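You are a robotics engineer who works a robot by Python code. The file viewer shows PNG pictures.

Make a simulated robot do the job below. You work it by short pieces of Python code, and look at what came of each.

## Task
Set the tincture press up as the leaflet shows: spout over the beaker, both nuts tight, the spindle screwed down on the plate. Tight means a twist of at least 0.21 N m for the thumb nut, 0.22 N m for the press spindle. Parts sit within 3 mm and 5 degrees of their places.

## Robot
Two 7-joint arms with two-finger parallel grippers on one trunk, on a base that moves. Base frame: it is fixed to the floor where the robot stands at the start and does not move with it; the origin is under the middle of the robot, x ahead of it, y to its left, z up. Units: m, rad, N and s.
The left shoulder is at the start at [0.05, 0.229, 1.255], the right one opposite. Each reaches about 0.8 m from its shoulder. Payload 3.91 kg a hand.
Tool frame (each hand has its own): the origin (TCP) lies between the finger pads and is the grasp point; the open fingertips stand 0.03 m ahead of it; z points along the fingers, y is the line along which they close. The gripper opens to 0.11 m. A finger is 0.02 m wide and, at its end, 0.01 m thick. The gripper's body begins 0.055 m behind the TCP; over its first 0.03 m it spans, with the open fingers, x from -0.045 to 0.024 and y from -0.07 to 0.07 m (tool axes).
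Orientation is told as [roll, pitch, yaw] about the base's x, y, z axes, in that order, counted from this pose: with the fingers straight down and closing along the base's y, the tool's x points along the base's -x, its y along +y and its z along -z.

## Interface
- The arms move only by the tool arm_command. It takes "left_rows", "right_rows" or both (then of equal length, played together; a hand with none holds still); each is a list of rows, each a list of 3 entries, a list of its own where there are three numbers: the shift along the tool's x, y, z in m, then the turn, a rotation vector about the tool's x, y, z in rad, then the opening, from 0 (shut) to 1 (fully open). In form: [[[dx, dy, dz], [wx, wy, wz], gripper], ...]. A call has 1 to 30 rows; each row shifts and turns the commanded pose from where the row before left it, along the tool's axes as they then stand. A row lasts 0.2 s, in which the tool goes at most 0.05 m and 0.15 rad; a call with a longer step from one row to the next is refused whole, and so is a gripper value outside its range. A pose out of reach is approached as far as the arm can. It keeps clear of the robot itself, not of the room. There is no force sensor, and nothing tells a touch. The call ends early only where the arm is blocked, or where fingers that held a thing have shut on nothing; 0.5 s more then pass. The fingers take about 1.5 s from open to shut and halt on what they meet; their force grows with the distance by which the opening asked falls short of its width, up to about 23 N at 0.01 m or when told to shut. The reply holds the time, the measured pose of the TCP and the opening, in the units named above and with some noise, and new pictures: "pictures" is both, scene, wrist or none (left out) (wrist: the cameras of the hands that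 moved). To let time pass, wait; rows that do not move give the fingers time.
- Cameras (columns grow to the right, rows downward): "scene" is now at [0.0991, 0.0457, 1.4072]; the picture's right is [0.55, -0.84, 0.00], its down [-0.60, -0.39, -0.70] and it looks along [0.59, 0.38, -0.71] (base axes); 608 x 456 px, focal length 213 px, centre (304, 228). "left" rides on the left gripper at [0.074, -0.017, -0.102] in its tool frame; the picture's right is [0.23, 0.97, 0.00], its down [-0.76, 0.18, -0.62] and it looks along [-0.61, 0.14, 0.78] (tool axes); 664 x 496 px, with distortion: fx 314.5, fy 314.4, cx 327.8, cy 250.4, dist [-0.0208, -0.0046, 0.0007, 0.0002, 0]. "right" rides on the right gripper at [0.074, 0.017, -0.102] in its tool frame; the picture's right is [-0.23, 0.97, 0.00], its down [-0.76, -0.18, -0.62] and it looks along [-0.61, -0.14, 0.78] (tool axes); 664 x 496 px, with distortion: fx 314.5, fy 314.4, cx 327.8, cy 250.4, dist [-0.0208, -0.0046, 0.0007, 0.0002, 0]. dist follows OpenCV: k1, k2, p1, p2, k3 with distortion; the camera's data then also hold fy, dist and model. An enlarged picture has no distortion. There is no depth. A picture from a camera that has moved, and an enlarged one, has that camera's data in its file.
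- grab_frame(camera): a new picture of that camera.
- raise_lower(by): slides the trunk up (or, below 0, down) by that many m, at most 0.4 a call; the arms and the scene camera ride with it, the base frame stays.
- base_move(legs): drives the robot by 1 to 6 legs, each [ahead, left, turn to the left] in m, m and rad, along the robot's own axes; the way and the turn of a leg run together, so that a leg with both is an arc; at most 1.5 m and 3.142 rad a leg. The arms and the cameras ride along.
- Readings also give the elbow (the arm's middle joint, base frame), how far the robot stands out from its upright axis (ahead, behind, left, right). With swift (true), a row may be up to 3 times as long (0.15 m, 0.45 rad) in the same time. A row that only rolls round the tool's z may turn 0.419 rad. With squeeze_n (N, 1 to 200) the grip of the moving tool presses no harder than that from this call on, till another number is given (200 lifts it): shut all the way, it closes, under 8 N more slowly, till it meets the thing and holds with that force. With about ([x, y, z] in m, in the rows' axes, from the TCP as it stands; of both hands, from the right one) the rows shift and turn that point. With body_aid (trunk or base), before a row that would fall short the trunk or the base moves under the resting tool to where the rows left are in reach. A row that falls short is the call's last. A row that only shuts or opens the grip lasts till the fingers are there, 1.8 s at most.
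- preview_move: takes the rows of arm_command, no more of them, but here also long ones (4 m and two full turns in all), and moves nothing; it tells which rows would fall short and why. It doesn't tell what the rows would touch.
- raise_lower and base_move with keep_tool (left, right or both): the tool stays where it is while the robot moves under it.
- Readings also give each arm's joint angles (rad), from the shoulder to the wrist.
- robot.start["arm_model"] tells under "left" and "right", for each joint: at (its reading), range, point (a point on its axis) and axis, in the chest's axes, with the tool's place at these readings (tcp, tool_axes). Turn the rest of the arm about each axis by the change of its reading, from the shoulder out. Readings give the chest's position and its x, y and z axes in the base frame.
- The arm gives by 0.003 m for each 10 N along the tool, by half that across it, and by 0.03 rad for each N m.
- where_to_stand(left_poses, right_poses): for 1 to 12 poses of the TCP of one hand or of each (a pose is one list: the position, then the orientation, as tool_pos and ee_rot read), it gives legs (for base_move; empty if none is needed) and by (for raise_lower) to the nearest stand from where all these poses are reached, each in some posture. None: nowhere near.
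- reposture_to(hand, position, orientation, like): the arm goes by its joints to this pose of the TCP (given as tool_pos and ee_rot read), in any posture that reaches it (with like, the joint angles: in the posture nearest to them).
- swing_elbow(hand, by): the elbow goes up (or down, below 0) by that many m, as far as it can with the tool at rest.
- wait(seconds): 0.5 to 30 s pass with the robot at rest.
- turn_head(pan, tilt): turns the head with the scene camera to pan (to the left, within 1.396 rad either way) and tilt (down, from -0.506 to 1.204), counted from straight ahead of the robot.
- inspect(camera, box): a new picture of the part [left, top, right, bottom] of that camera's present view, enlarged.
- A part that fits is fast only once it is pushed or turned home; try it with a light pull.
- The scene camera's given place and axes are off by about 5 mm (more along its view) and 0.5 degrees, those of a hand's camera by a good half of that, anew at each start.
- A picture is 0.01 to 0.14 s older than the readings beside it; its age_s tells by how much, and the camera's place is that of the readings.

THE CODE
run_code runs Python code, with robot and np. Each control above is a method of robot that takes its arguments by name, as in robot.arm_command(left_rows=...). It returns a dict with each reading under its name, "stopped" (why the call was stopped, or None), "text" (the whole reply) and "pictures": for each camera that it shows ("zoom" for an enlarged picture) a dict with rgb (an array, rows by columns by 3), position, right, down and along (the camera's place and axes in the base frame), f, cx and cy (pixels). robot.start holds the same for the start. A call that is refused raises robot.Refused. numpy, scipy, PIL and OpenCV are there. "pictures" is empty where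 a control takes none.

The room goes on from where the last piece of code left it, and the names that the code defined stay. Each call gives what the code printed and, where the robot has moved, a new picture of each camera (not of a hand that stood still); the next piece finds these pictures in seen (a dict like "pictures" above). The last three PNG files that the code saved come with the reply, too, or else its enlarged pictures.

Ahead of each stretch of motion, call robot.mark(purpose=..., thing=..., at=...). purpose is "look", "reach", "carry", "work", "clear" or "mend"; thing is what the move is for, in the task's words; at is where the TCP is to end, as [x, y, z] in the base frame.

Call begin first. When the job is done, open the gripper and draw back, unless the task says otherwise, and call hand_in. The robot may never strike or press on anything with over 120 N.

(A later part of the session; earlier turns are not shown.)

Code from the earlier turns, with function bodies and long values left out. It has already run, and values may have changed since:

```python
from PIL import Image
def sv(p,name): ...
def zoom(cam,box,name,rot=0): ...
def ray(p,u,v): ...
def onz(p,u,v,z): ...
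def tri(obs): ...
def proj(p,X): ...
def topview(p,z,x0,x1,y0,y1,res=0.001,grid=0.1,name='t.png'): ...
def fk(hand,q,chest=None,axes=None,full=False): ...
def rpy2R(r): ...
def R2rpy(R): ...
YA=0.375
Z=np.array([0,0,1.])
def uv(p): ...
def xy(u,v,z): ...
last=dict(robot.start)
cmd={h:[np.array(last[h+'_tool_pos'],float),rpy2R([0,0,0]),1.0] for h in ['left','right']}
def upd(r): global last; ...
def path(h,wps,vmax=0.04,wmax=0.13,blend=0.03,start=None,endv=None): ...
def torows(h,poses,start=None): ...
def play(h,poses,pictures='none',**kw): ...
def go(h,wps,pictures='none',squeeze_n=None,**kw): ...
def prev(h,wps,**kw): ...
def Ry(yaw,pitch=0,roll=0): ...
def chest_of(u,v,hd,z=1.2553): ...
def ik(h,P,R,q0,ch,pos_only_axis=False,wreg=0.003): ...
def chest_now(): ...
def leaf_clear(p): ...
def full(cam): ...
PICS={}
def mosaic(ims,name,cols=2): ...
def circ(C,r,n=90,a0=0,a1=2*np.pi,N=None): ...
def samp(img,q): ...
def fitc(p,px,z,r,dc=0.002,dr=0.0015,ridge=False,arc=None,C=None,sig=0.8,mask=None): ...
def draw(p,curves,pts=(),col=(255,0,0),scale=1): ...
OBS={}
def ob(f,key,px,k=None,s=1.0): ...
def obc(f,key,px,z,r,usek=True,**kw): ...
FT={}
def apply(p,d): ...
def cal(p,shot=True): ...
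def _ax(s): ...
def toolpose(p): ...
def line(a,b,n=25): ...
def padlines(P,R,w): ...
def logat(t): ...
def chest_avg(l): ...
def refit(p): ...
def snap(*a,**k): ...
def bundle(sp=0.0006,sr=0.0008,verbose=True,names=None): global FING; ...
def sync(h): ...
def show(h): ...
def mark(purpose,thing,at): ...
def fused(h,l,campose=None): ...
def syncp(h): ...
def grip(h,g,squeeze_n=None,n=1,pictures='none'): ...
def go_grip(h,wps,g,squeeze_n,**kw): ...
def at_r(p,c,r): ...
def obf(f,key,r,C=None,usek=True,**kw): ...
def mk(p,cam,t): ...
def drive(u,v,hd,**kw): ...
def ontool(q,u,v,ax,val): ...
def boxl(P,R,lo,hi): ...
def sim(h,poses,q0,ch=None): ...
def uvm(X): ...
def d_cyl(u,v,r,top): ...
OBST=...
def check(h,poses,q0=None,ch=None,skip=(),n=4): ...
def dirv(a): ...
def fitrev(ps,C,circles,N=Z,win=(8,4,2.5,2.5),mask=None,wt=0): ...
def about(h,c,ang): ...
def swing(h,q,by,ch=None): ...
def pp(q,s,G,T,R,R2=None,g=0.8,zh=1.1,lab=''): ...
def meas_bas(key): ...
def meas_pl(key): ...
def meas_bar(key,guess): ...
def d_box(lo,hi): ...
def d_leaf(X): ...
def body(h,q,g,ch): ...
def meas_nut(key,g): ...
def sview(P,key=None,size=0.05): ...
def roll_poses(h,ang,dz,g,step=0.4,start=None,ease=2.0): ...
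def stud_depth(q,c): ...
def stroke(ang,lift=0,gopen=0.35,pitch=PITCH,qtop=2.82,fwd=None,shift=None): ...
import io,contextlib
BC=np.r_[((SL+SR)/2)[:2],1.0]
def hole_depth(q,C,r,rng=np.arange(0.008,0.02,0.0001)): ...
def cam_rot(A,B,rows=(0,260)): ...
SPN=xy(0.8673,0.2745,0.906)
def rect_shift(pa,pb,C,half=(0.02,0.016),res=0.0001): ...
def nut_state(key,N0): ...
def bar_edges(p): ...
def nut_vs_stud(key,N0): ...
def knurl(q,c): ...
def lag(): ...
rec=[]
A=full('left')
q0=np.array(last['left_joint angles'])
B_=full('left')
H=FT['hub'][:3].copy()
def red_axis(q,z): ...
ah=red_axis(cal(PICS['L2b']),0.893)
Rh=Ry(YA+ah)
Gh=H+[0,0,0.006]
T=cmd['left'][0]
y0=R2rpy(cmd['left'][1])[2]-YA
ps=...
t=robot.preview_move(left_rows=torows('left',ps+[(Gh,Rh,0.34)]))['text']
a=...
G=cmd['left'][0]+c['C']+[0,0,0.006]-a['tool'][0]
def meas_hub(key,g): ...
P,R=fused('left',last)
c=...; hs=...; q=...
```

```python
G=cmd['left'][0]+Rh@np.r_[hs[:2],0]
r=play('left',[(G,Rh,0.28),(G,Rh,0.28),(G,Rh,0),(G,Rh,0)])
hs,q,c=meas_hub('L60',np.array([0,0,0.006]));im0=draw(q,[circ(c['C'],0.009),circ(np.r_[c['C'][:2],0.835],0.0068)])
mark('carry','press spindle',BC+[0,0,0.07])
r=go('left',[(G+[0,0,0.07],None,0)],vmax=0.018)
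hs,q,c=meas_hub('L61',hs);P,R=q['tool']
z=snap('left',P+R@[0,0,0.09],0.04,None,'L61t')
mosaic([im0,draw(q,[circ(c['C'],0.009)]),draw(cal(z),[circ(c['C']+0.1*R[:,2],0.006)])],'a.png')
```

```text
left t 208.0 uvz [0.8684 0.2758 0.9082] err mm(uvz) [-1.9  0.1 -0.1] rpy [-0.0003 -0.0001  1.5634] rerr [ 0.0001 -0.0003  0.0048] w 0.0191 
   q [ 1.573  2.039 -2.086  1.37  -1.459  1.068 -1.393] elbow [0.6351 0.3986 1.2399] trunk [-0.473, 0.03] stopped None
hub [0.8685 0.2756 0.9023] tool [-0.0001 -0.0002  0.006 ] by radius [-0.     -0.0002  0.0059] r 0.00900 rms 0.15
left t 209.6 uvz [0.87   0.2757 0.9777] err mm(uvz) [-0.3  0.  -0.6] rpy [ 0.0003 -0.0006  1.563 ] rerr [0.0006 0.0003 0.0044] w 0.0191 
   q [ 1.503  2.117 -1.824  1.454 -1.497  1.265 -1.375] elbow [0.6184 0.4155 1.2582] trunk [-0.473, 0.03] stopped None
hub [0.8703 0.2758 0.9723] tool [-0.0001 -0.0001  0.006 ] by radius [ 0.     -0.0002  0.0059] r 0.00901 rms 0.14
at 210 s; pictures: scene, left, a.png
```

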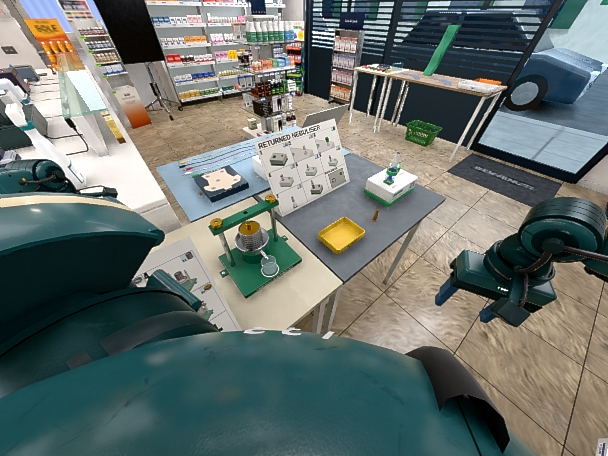

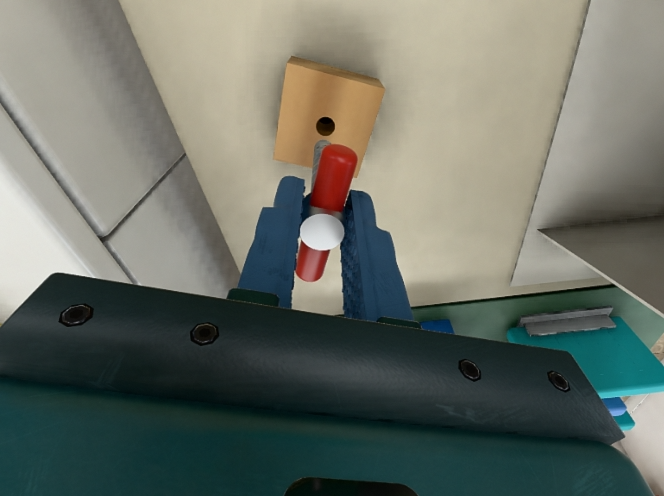

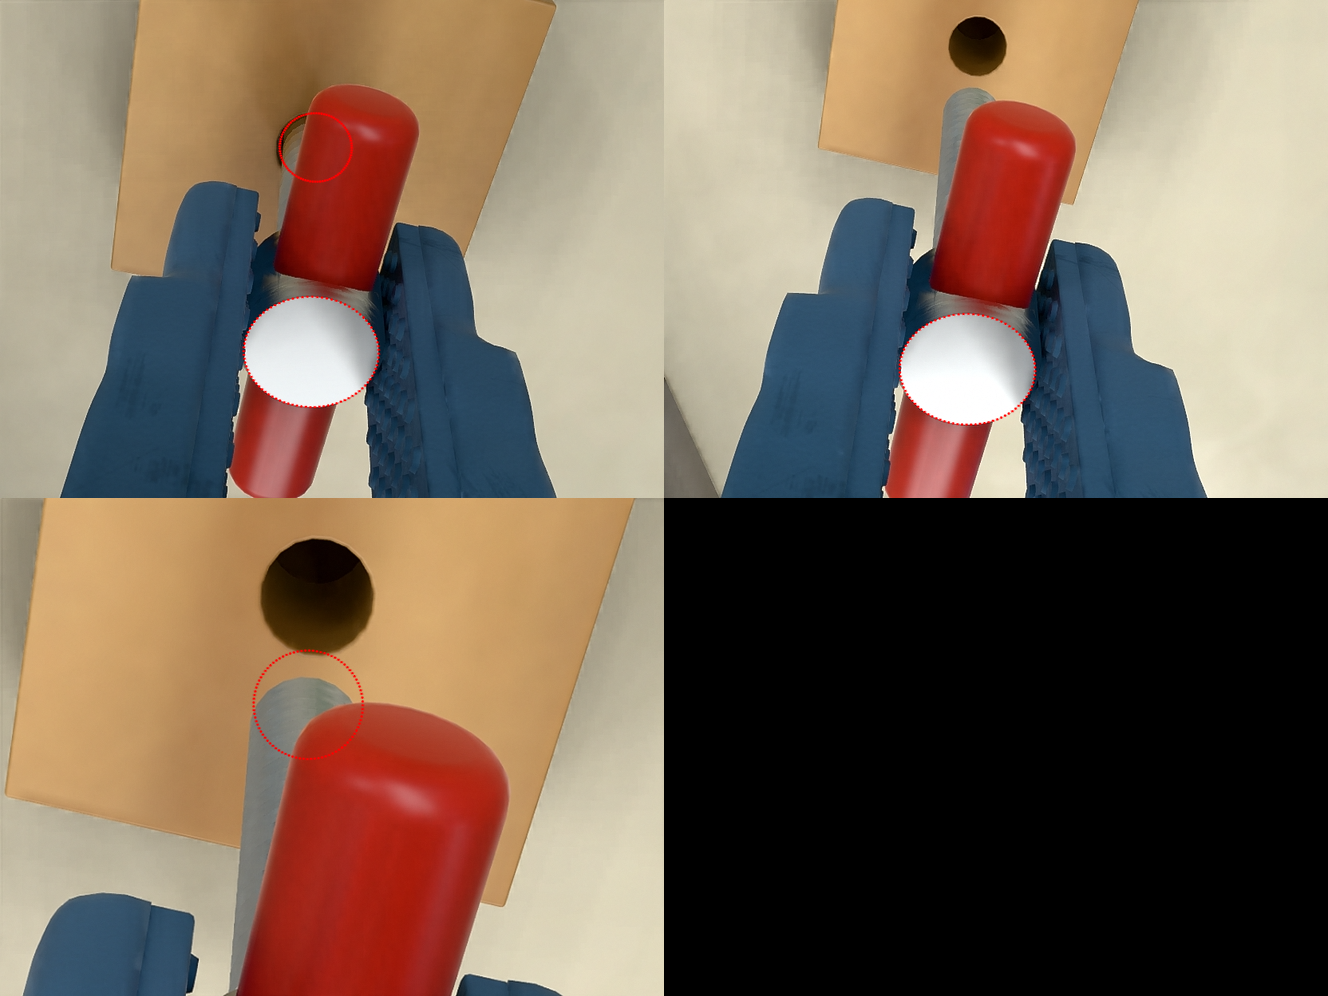

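```python
BC=FT['barC2'][:3].copy();Th=np.r_[BC[:2],1.135];yS=4.2
syncp('left');G0=cmd['left'][0]
ps=path('left',[(xy(0.85,0.22,1.13),Ry(YA+2.1),0),(xy(0.76,0.0,1.17),Ry(YA+3.5),0),(Th+[0,0,0.025],Ry(YA+yS-0.1),0),(Th,Ry(YA+yS),0)],blend=[0.08,0.06,0.02],vmax=0.035,wmax=0.145);check('left',ps)
t=robot.preview_move(left_rows=torows('left',ps))['text'];print(t)
if t.startswith('every'):
    r=play('left',ps)
    hs,q,c=meas_hub('L62',hs);P,R=q['tool']
    z=snap('left',BC+[0,0,0.012],0.04,None,'L62t');cb=obf('barC2','L62t',0.0069,dc=0.002,dr=0.0004,usek=False,sig=1.2)
    s=snap('scene',BC+[0,0,0.06],0.05,None,'S62');qs=cal(s)
    L=line(c['C'],c['C']+0.1*R[:,2],21);n=np.cross(Z,BC-qs['position']);n/=np.linalg.norm(n)
    mosaic([draw(cal(z),[circ(c['C']+0.089*R[:,2],0.006),circ(cb['C'],0.0069)]),draw(qs,[L+0.006*n,L-0.006*n],scale=3)[300:1050,600:1264]],'a.png')
```

```text
rows 23 clear: [(('fing', 'spindle'), np.float64(0.049), 0), (('fing', 'bar'), np.float64(0.104), 22), (('fing', 'nutL'), np.float64(0.106), 22), (('fing', 'nutR'), np.float64(0.107), 22)]
  qend [ 1.31  1.4  -1.04  1.84 -1.54  1.85  2.75] elbow [0.7108 0.2214 1.2429] err 0.0000 q7 range [-1.31  2.75]
every row is in reach
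left t 214.6 uvz [ 0.6962 -0.068   1.1329] err mm(uvz) [ 0.8 -0.5 -2.1] rpy [-0.002  -0.0061 -1.7073] rerr [-0.0058  0.0029  0.0009] w 0.0191 
   q [ 1.293  1.405 -1.031  1.841 -1.539  1.834  2.747] elbow [0.7097 0.222  1.246 ] trunk [-0.473, 0.03] stopped None
hub [ 0.696  -0.0678  1.1273] tool [-0.     -0.0002  0.006 ] by radius [ 0.0002 -0.0002  0.0057] r 0.00903 rms 0.23
barC2 L62t [312.  209.7] uv [ 0.6949 -0.0673  1.0009] r 0.0069 rms 0.47 n 115
at 215 s; pictures: scene, left, a.png
```

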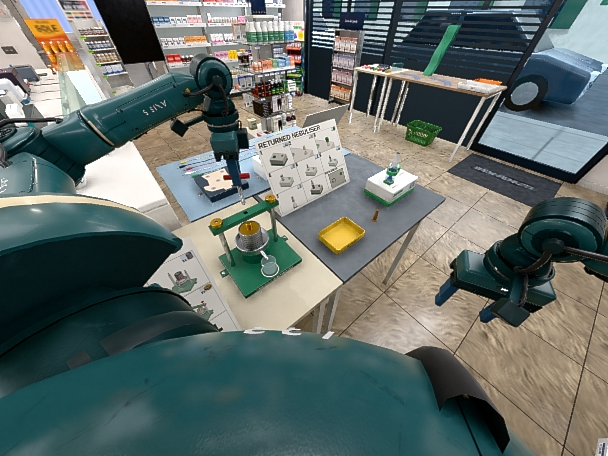

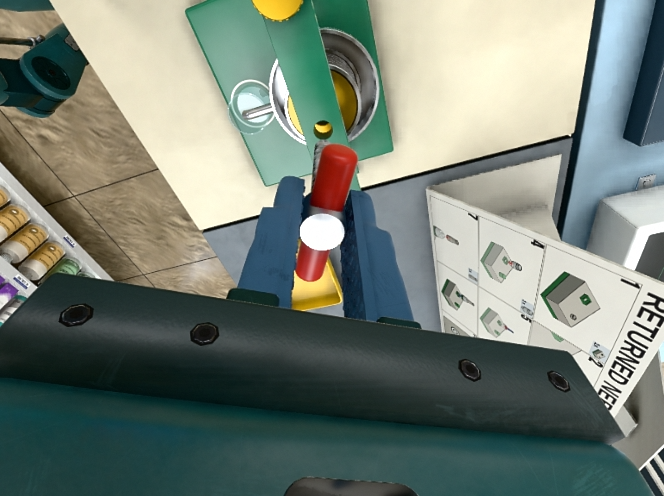

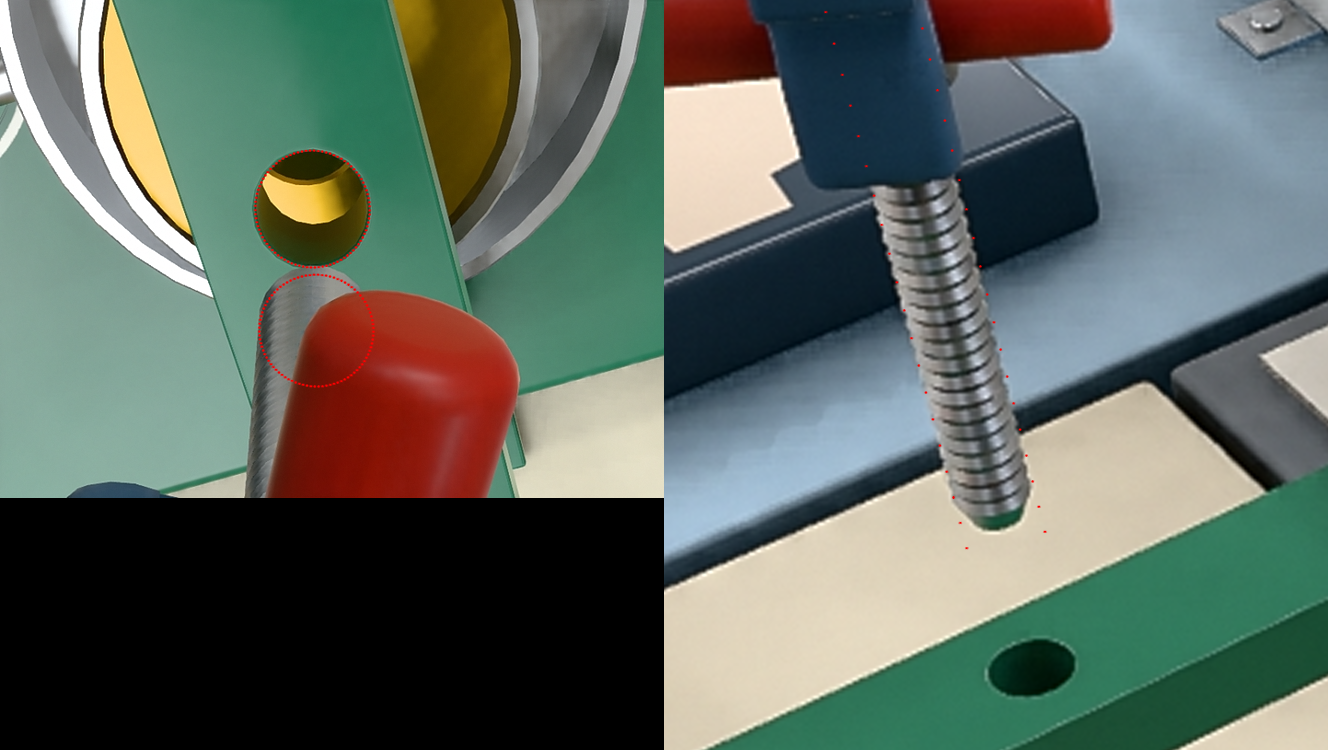

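```python
tip=c['C']+0.094*R[:,2]-0.0005*z['right'];print(uv(tip),uv(cb['C']))
dxy=np.r_[(cb['C']-tip)[:2],0]*0.7;zoff=cmd['left'][0][2]-P[2]
T=cmd['left'][0]+dxy;T[2]=1.094+zoff
mark('carry','press spindle',np.r_[BC[:2],1.075])
r=go('left',[(T+[0,0,0.02],None,0),(T,None,0)],vmax=0.012,blend=0.005)
for i in range(4):
    e=fused('left',last)[0][2]-(cmd['left'][0][2]-zoff);print('z lag',e)
    if e>0.0025 or r['stopped']: break
    r=go('left',[(cmd['left'][0]-[0,0,0.008],None,0)],vmax=0.008)
hs,q,c=meas_hub('L63',hs);P,R=q['tool']
s=snap('scene',BC+[0,0,0.01],0.05,None,'S63');qs=cal(s)
mosaic([q,draw(qs,[],scale=2)[150:750,300:964]],'a.png')
```

```text
[ 0.6951 -0.0679  1.0333] [ 0.6949 -0.0673  1.0009]
left t 216.3 uvz [ 0.6966 -0.0663  1.0939] err mm(uvz) [ 1.3  0.8 -1.8] rpy [-0.0013 -0.0046 -1.7075] rerr [-0.0044  0.0019  0.0007] w 0.0191 
   q [ 1.21   1.435 -1.073  1.869 -1.573  1.714  2.74 ] elbow [0.7084 0.2303 1.2422] trunk [-0.473, 0.03] stopped None
z lag -9.997503677294794e-05
left t 217.1 uvz [ 0.6965 -0.0668  1.086 ] err mm(uvz) [ 1.2  0.3 -1.7] rpy [-0.0033 -0.0049 -1.7071] rerr [-0.0044  0.0039  0.001 ] w 0.0191 
   q [ 1.194  1.435 -1.082  1.869 -1.581  1.693  2.74 ] elbow [0.7086 0.2321 1.2392] trunk [-0.473, 0.03] stopped None
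z lag 4.338083883359545e-05
left t 218.0 uvz [ 0.6962 -0.0663  1.0773] err mm(uvz) [ 0.9  0.8 -2.4] rpy [-0.0027 -0.0043 -1.7075] rerr [-0.0039  0.0032  0.0007] w 0.0191 
   q [ 1.176  1.438 -1.093  1.871 -1.59   1.667  2.738] elbow [0.7085 0.2319 1.2377] trunk [-0.473, 0.03] stopped None
z lag -0.0006733067596975673
left t 218.7 uvz [ 0.6964 -0.0671  1.0762] err mm(uvz) [ 1.1 -0.   4.4] rpy [-0.0023 -0.0045 -1.7088] rerr [-0.0041  0.0029 -0.0006] w 0.0191 
   q [ 1.173  1.436 -1.093  1.869 -1.592  1.662  2.737] elbow [0.7085 0.2319 1.2377] trunk [-0.473, 0.03] stopped None
z lag 0.006170541032542998
hub [ 0.6962 -0.0671  1.0702] tool [-0.     -0.0002  0.006 ] by radius [-0.     -0.0002  0.006 ] r 0.00900 rms 0.18
at 219 s; pictures: scene, left, a.png
```

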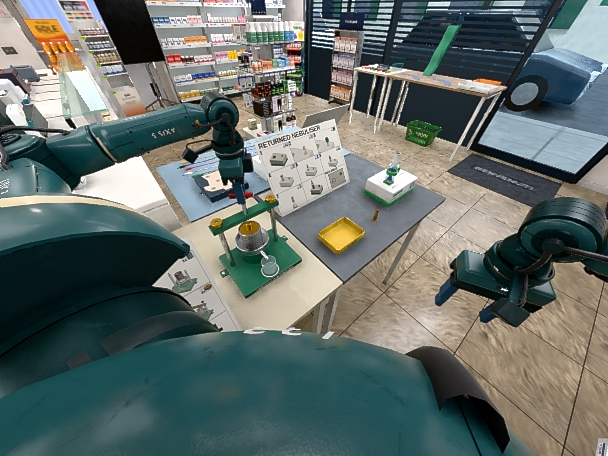

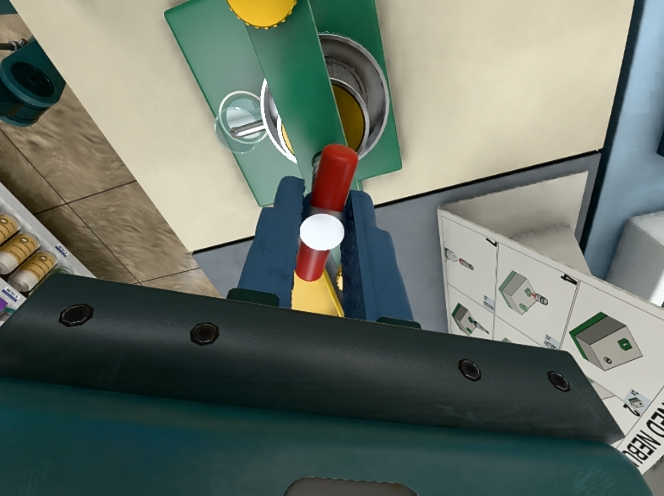

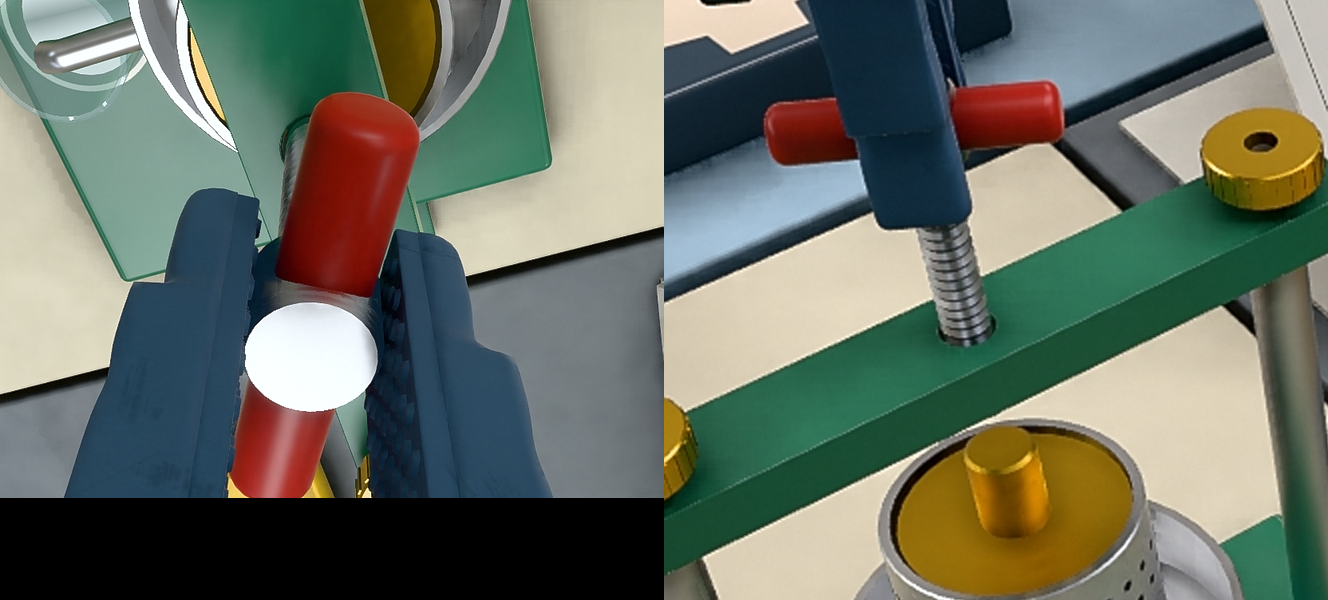

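```python
print({k:v for k,v in last.items() if 'allow' in k})
z0=c['C'][2]
mark('work','press spindle',np.r_[BC[:2],1.061])
r=play('left',roll_poses('left',5.5,-0.002,0,step=0.415))
hs,q,c=meas_hub('L64',hs);print('advance',z0-c['C'][2],{k:v for k,v in last.items() if 'allow' in k})
s=snap('scene',BC+[0,0,0.01],0.05,None,'S64');qs=cal(s)
mosaic([q,draw(qs,[],scale=2)[150:750,300:964]],'a.png')
ps=roll_poses('left',-2*np.pi,0,0.6,step=0.415);print(robot.preview_move(left_rows=torows('left',ps))['text'])
```

```text
{"right joints allow a turn about the tool's z of": [4.887, -0.873], "left joints allow a turn about the tool's z of": [5.76, -0.175]}
left t 222.1 uvz [ 0.696  -0.067   1.0742] err mm(uvz) [0.7 0.  0.4] rpy [-0.001  -0.0007 -0.919 ] rerr [-0.0012  0.0004  0.006 ] w 0.0191 
   q [ 1.216  1.438 -1.147  1.873 -1.593  1.653 -2.752] elbow [0.7077 0.2331 1.2396] trunk [-0.473, 0.03] stopped None
hub [ 0.6958 -0.067   1.0684] tool [-0.     -0.0002  0.006 ] by radius [-0.0001 -0.0002  0.0062] r 0.00899 rms 0.13
advance 0.0018476222819467925 {"right joints allow a turn about the tool's z of": [4.887, -0.873], "left joints allow a turn about the tool's z of": [0.175, -5.76]}
left hand would fall short: row 16, 17 (row 16: joint 7 at its end (1 is at the shoulder); short by 0.0 m and 0.314 rad; another posture of the arm reaches the last pose; with body_aid the robot looks for a place from which the rows are in reach)
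at 222 s; pictures: scene, left, a.png
```

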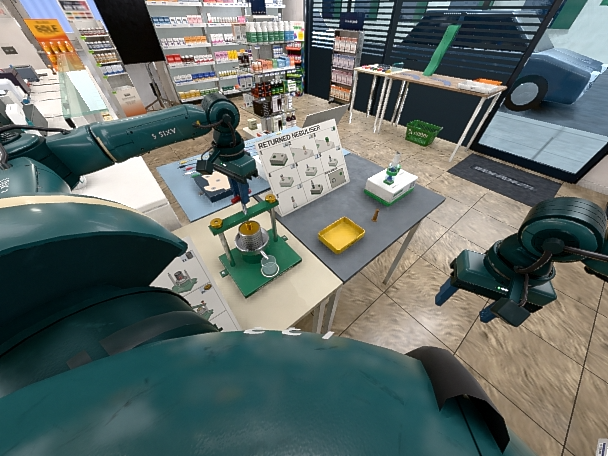

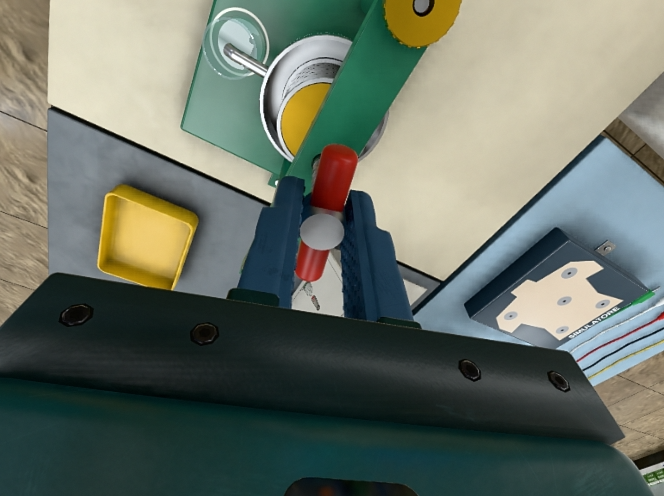

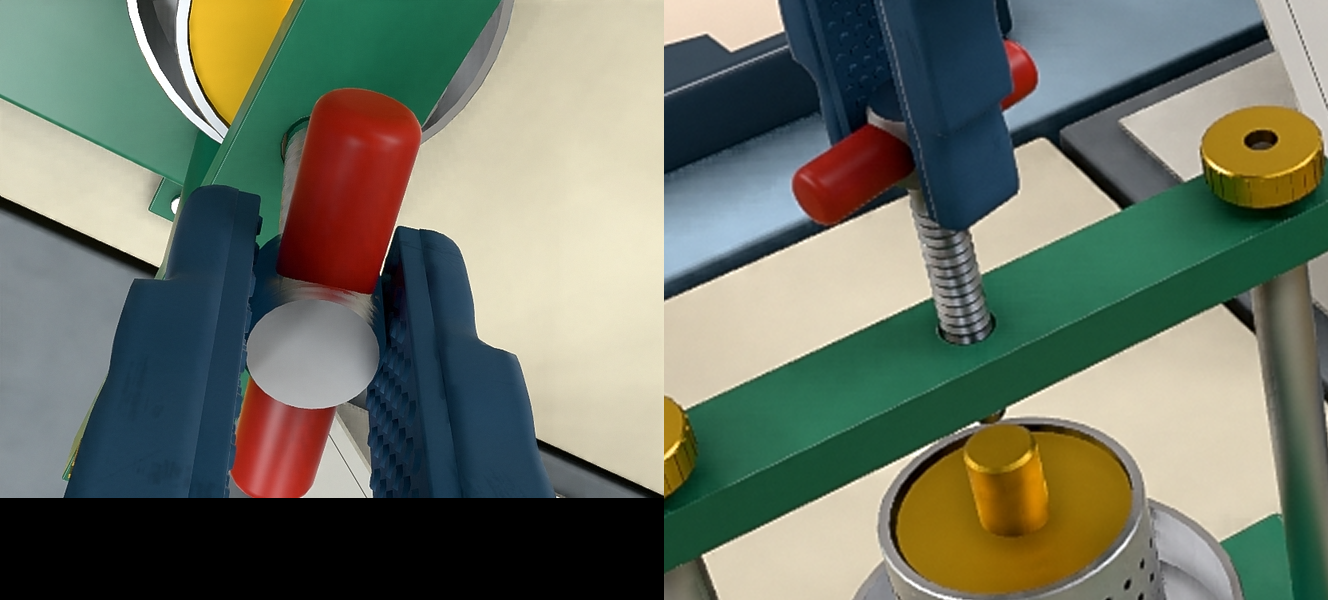

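```python
TOT=5.5;TR=[(0,1.0702),(5.5,1.0684)]
def spin_state(key):
    with contextlib.redirect_stdout(io.StringIO()): t,q,c=meas_hub(key,np.array([0,-0.0002,0.006]))
    P,R=q['tool'];Hh=at_r(q,c,0.009);a=(red_axis(q,Hh[2]-0.01)-(R2rpy(R)[2]-YA)+np.pi/2)%np.pi-np.pi/2
    print('tot %.2f'%TOT,'hub',uv(Hh),'in tool',R.T@(Hh-P),'handle %.3f'%a,'lag %.4f'%lag(),'zerr %.4f'%(P[2]-cmd['left'][0][2]),'w',last['left_gripper_width'],'q7',last['left_joint angles'][6])
    s=snap('scene',BC-[0,0,0.02],0.05,None,key+'s');qs=cal(s);pc=proj(qs,BC-[0,0,0.035])[0]*3
    return Hh,R.T@(Hh-P),a,draw(qs,[],scale=3)[int(pc[1])-170:int(pc[1])+230,int(pc[0])-220:int(pc[0])+220]
ims=[];lift=0
Hh,ht,ha,im=spin_state('L64')
for i in range(4):
    with contextlib.redirect_stdout(io.StringIO()) as buf: r=stroke(np.pi,lift=lift,gopen=0.72,pitch=0.003,fwd=np.pi)
    if r['stopped']: print(buf.getvalue());break
    TOT+=np.pi;Hh,ht,ha,im=spin_state('L65_%d'%i);TR.append((TOT,Hh[2]));ims.append(im)
    lift=float(np.clip(0.006-ht[2],-0.001,0.001))
    if abs(ha)>0.1 or lag()>0.012: break
print(np.polyfit(*np.array(TR).T,1)[0]*2*np.pi)
mosaic(ims,'a.png')
```

```text
tot 5.50 hub [ 0.6958 -0.0671  1.0682] in tool [-0.0001 -0.0002  0.0062] handle -0.004 lag 0.0060 zerr 0.0007 w 0.0191 q7 -2.752
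tot 8.64 hub [ 0.6952 -0.0676  1.0662] in tool [ 0.     -0.0002  0.0055] handle 0.002 lag 0.0001 zerr -0.0005 w 0.0191 q7 -2.758
tot 11.78 hub [ 0.696  -0.0673  1.0653] in tool [-0.0002 -0.0002  0.0059] handle -0.004 lag 0.0037 zerr -0.0000 w 0.0191 q7 -2.756
tot 14.92 hub [ 0.6963 -0.0673  1.0638] in tool [-0.0002 -0.0001  0.0063] handle -0.005 lag 0.0045 zerr 0.0002 w 0.0191 q7 -2.752
tot 18.07 hub [ 0.6955 -0.0669  1.0618] in tool [ 0.0003 -0.0002  0.0058] handle -0.003 lag 0.0045 zerr -0.0004 w 0.0191 q7 -2.754
-0.0029067888511473986
at 249 s; pictures: scene, left, a.png
```

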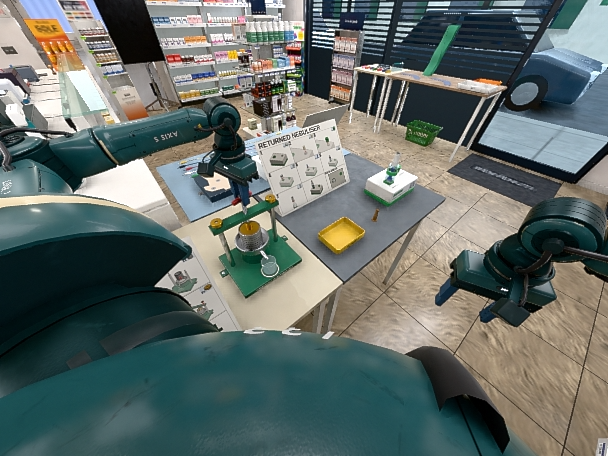

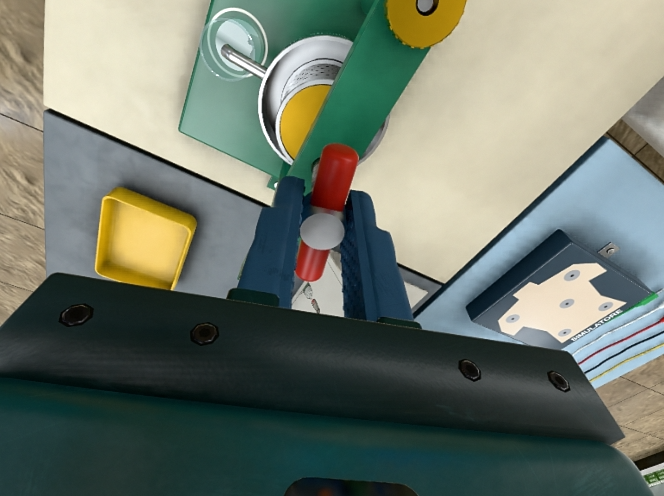

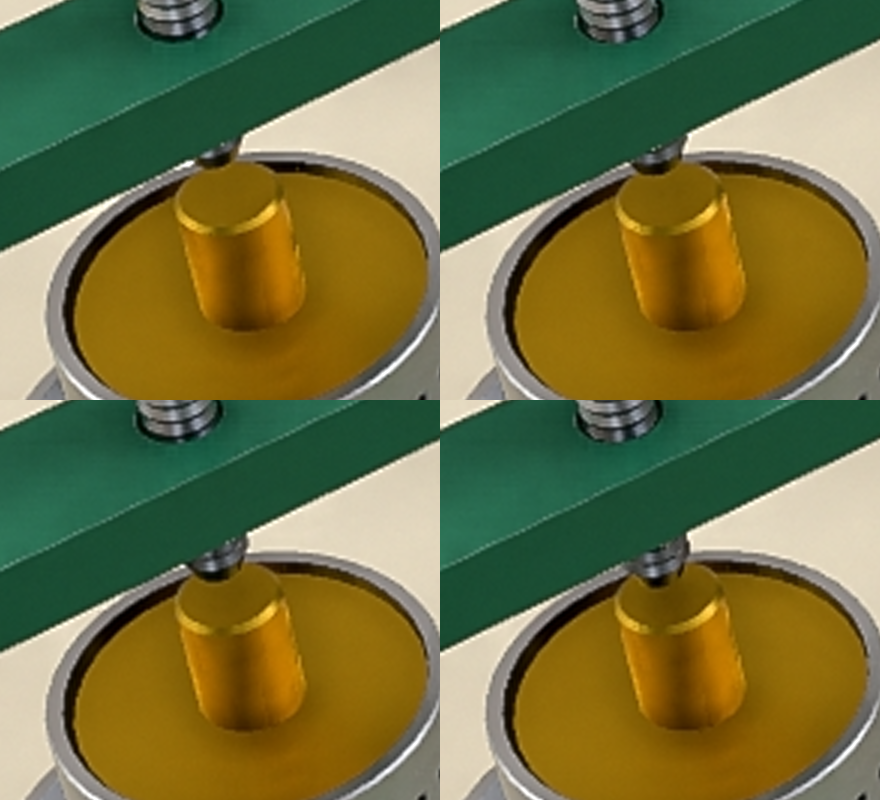

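```python
ims=[]
for i in range(2):
    with contextlib.redirect_stdout(io.StringIO()) as buf: r=stroke(np.pi if i==0 else 2.6,lift=lift,gopen=0.72,pitch=0.003,fwd=np.pi)
    if r['stopped']: print(buf.getvalue());break
    TOT+=np.pi if i==0 else 2.6;Hh,ht,ha,im=spin_state('L66_%d'%i);TR.append((TOT,Hh[2]));ims.append(im)
    lift=float(np.clip(0.006-ht[2],-0.001,0.001))
    if abs(ha)>0.1 or lag()>0.012: break
mosaic(ims,'a.png')
```

```text
tot 21.21 hub [ 0.6953 -0.0679  1.0602] in tool [-0.0004 -0.0002  0.0062] handle 0.003 lag 0.0066 zerr -0.0002 w 0.0191 q7 -2.754
tot 23.81 hub [ 0.6958 -0.0676  1.0592] in tool [-0.0005 -0.0001  0.0057] handle 0.007 lag 0.0065 zerr -0.0004 w 0.0191 q7 -2.21
at 262 s; pictures: scene, left, a.png
```

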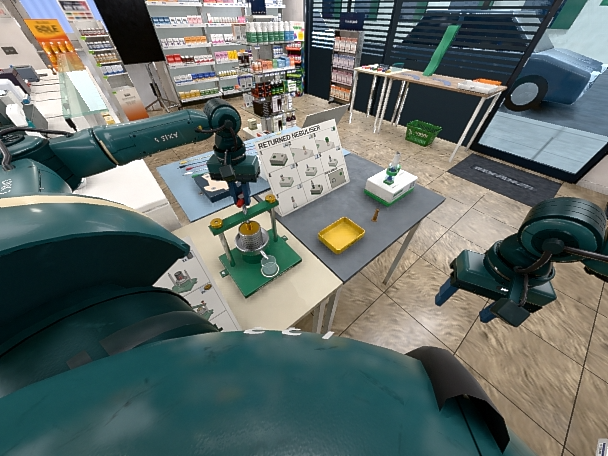

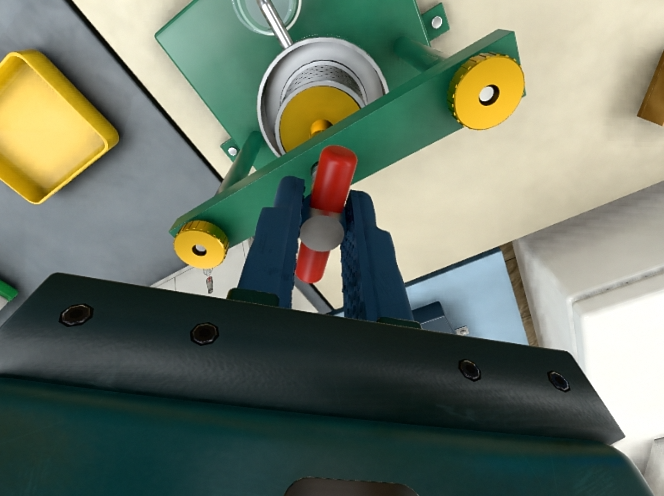

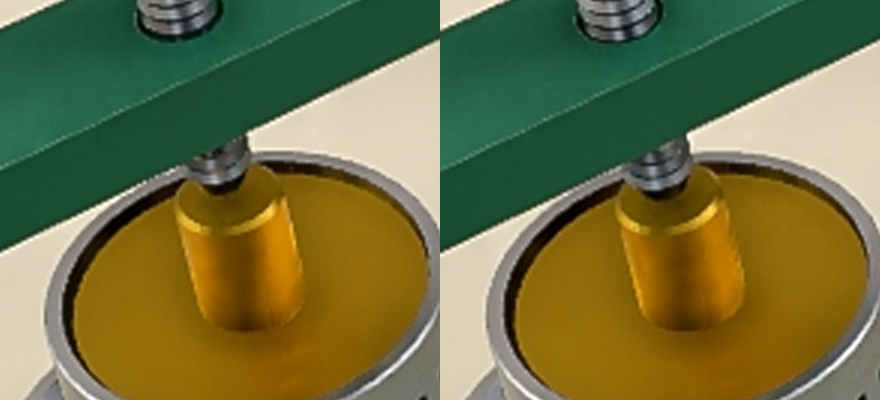

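```python
ims=[]
with contextlib.redirect_stdout(io.StringIO()) as buf: r=stroke(1.0,lift=lift,gopen=0.72,pitch=0.003,fwd=np.pi)
TOT+=1.0;Hh,ht,ha,im=spin_state('L67');ims.append(im)
for i in range(4):
    if r['stopped'] or abs(ha)>0.12 or lag()>0.016: break
    with contextlib.redirect_stdout(io.StringIO()) as buf: r=play('left',roll_poses('left',0.25,0.0001,0,step=0.2))
    TOT+=0.25;Hh,ht,ha,im=spin_state('L67_%d'%i);ims.append(im)
mosaic([ims[0],ims[-1]],'a.png')
```

```text
tot 24.81 hub [ 0.6956 -0.0671  1.0591] in tool [-0.0004 -0.0001  0.0052] handle 0.015 lag 0.0088 zerr -0.0009 w 0.0191 q7 -0.07
tot 25.06 hub [ 0.6956 -0.0673  1.059 ] in tool [-0.0002 -0.0001  0.0052] handle 0.207 lag 0.0131 zerr -0.0007 w 0.0192 q7 -0.316
at 269 s; pictures: scene, left, a.png
```

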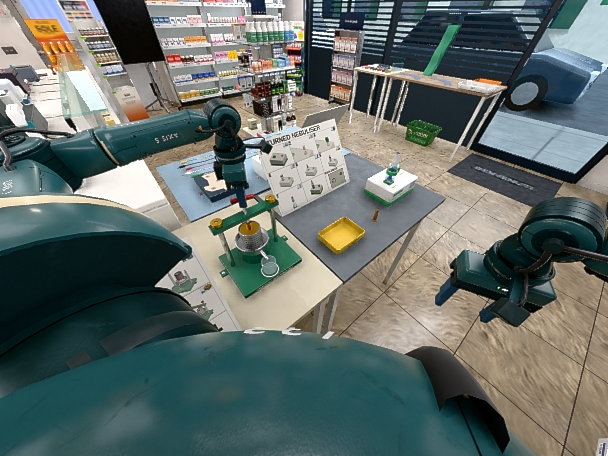

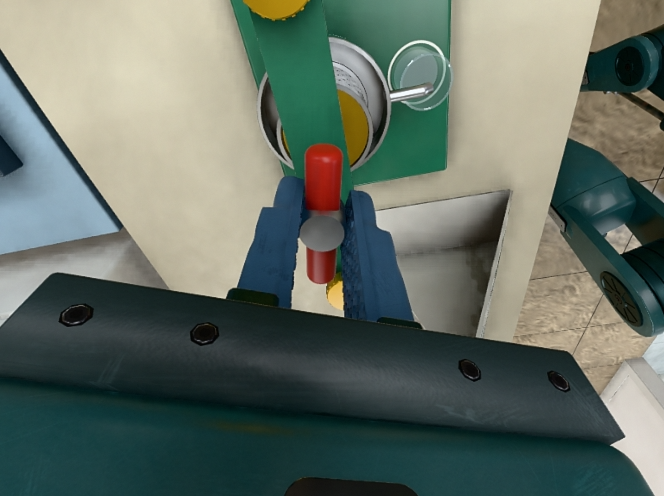

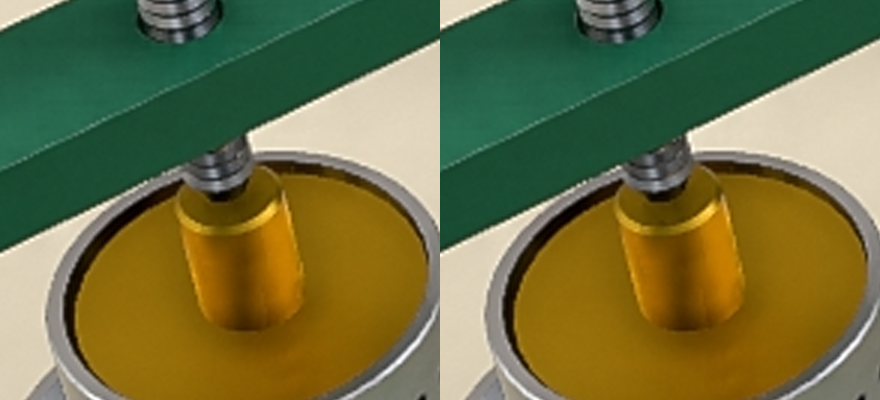

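```python
for i in range(2):
    with contextlib.redirect_stdout(io.StringIO()) as buf: r=play('left',roll_poses('left',0.11 if i==0 else 0.07,0,0,step=0.1))
    TOT+=0.11 if i==0 else 0.07;Hh,ht,ha,im=spin_state('L68_%d'%i)
    if r['stopped'] or lag()>0.017: break
mosaic([PICS['L68_%d'%i],im],'a.png')
```

```text
tot 25.17 hub [ 0.6957 -0.0675  1.0595] in tool [ 0.0001 -0.0001  0.0051] handle 0.243 lag 0.0160 zerr -0.0003 w 0.019 q7 -0.424
tot 25.24 hub [ 0.6955 -0.0679  1.0595] in tool [ 0.0002 -0.0001  0.0051] handle 0.255 lag 0.0121 zerr -0.0004 w 0.0193 q7 -0.497
at 270 s; pictures: scene, left, a.png
```

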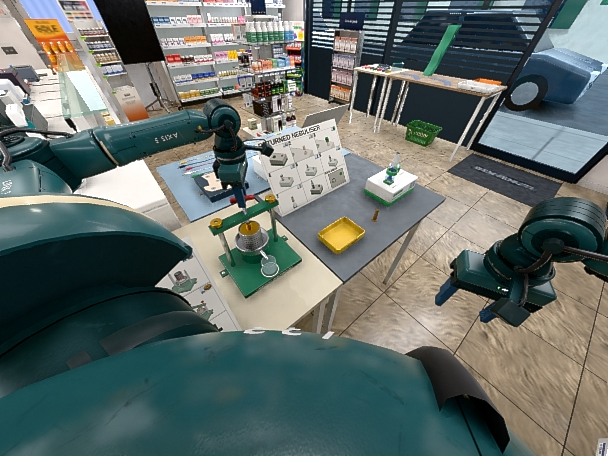

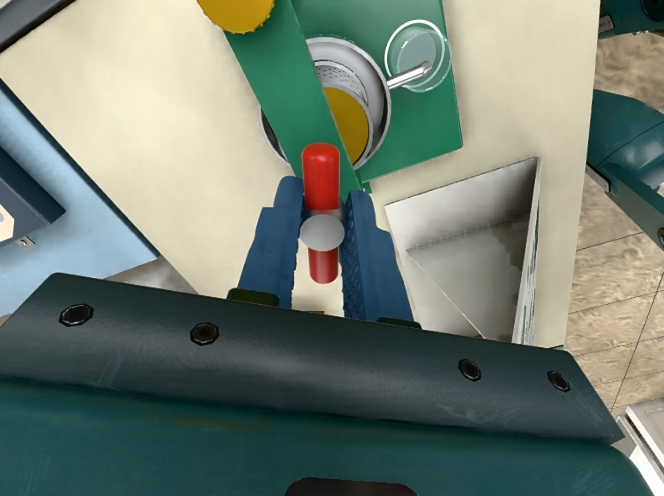

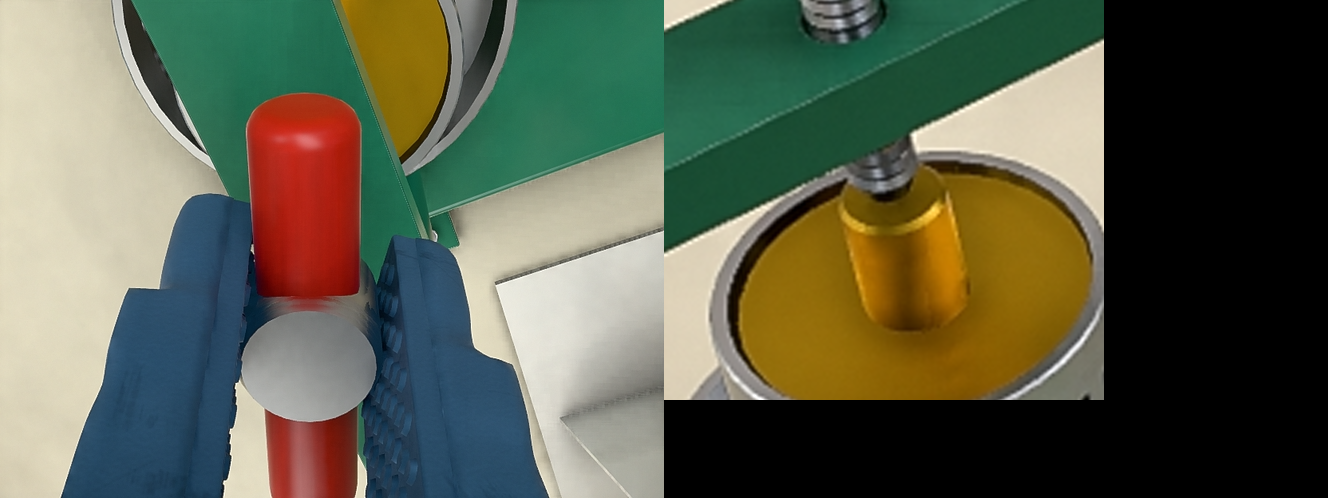

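```python
r=play('left',roll_poses('left',0.12,0,0,step=0.1))
TOT+=0.12;Hh,ht,ha,im=spin_state('L69')
mosaic([PICS['L69'],im],'a.png')
```

```text
left t 271.1 uvz [ 0.6955 -0.0675  1.0642] err mm(uvz) [ 0.2 -0.5 -0.8] rpy [0.0058 0.0026 1.2269] rerr [-0.0005  0.0064  0.0187] w 0.0193 
   q [ 1.127  1.433 -1.082  1.868 -1.606  1.635 -0.611] elbow [0.7054 0.2327 1.2349] trunk [-0.473, 0.03] stopped None
tot 25.36 hub [ 0.6955 -0.0679  1.0593] in tool [ 0.0003 -0.0001  0.0051] handle 0.260 lag 0.0187 zerr -0.0006 w 0.0193 q7 -0.611
at 271 s; pictures: scene, left, a.png
```

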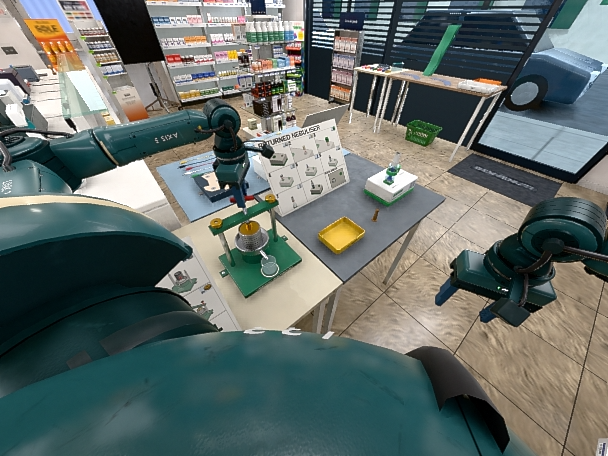

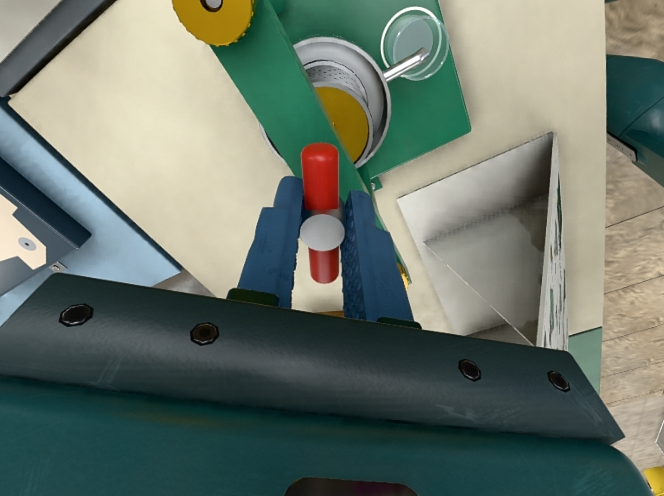

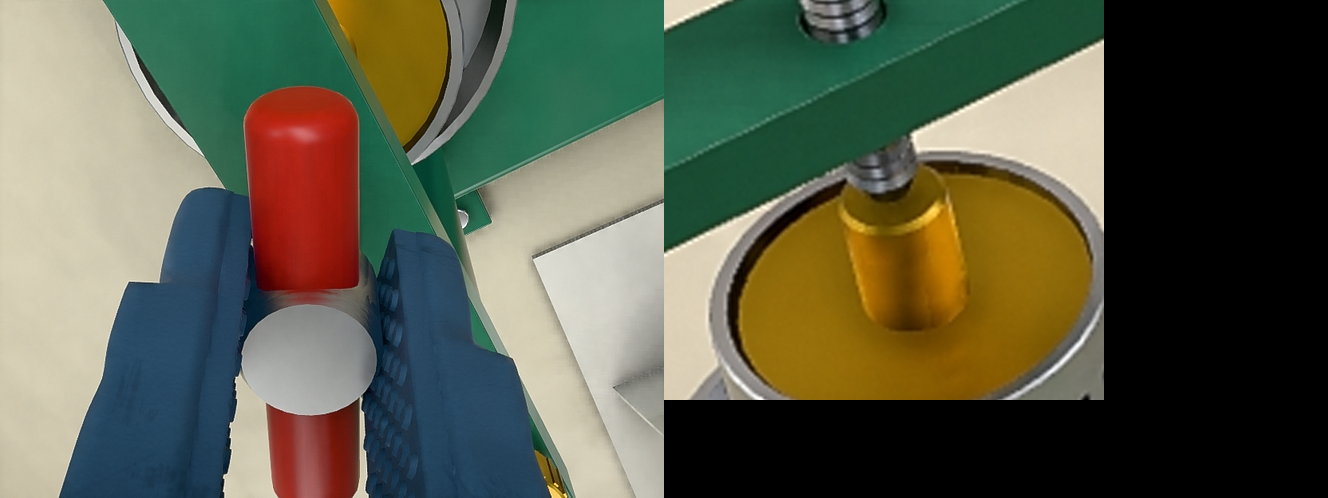

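```python
A=full('left');q0=np.array(last['left_joint angles']);a0=R2rpy(fused('left',last)[1])[2]+ha
Pe=xy(0.66,-0.10,1.20)
mark('clear','press spindle',Pe)
r=grip('left',0.45)
B_=full('left');print(cam_rot(A,B_),np.array(last['left_joint angles'])-q0)
Hh,ht,ha,im=spin_state('L70');print('handle moved',R2rpy(fused('left',last)[1])[2]+ha-a0)
```

```text
left t 272.2 uvz [ 0.697  -0.0674  1.0642] err mm(uvz) [ 1.6 -0.4 -0.8] rpy [0.0056 0.0031 1.2089] rerr [-0.0009  0.0063  0.0007] w 0.049 
   q [ 1.127  1.433 -1.082  1.866 -1.607  1.635 -0.632] elbow [0.7054 0.2327 1.2349] trunk [-0.473, 0.03] stopped None
(array([-0.0013, -0.0036,  0.0178]), 64) [ 0.     0.     0.    -0.002 -0.001  0.    -0.021]
tot 25.36 hub [ 0.6951 -0.0677  1.0594] in tool [0.0015 0.0009 0.0051] handle 0.284 lag 0.0007 zerr -0.0005 w 0.049 q7 -0.632
handle moved 0.005842879961305947
at 272 s; pictures: scene, left, 673_zoom.png, 675_zoom.png
```

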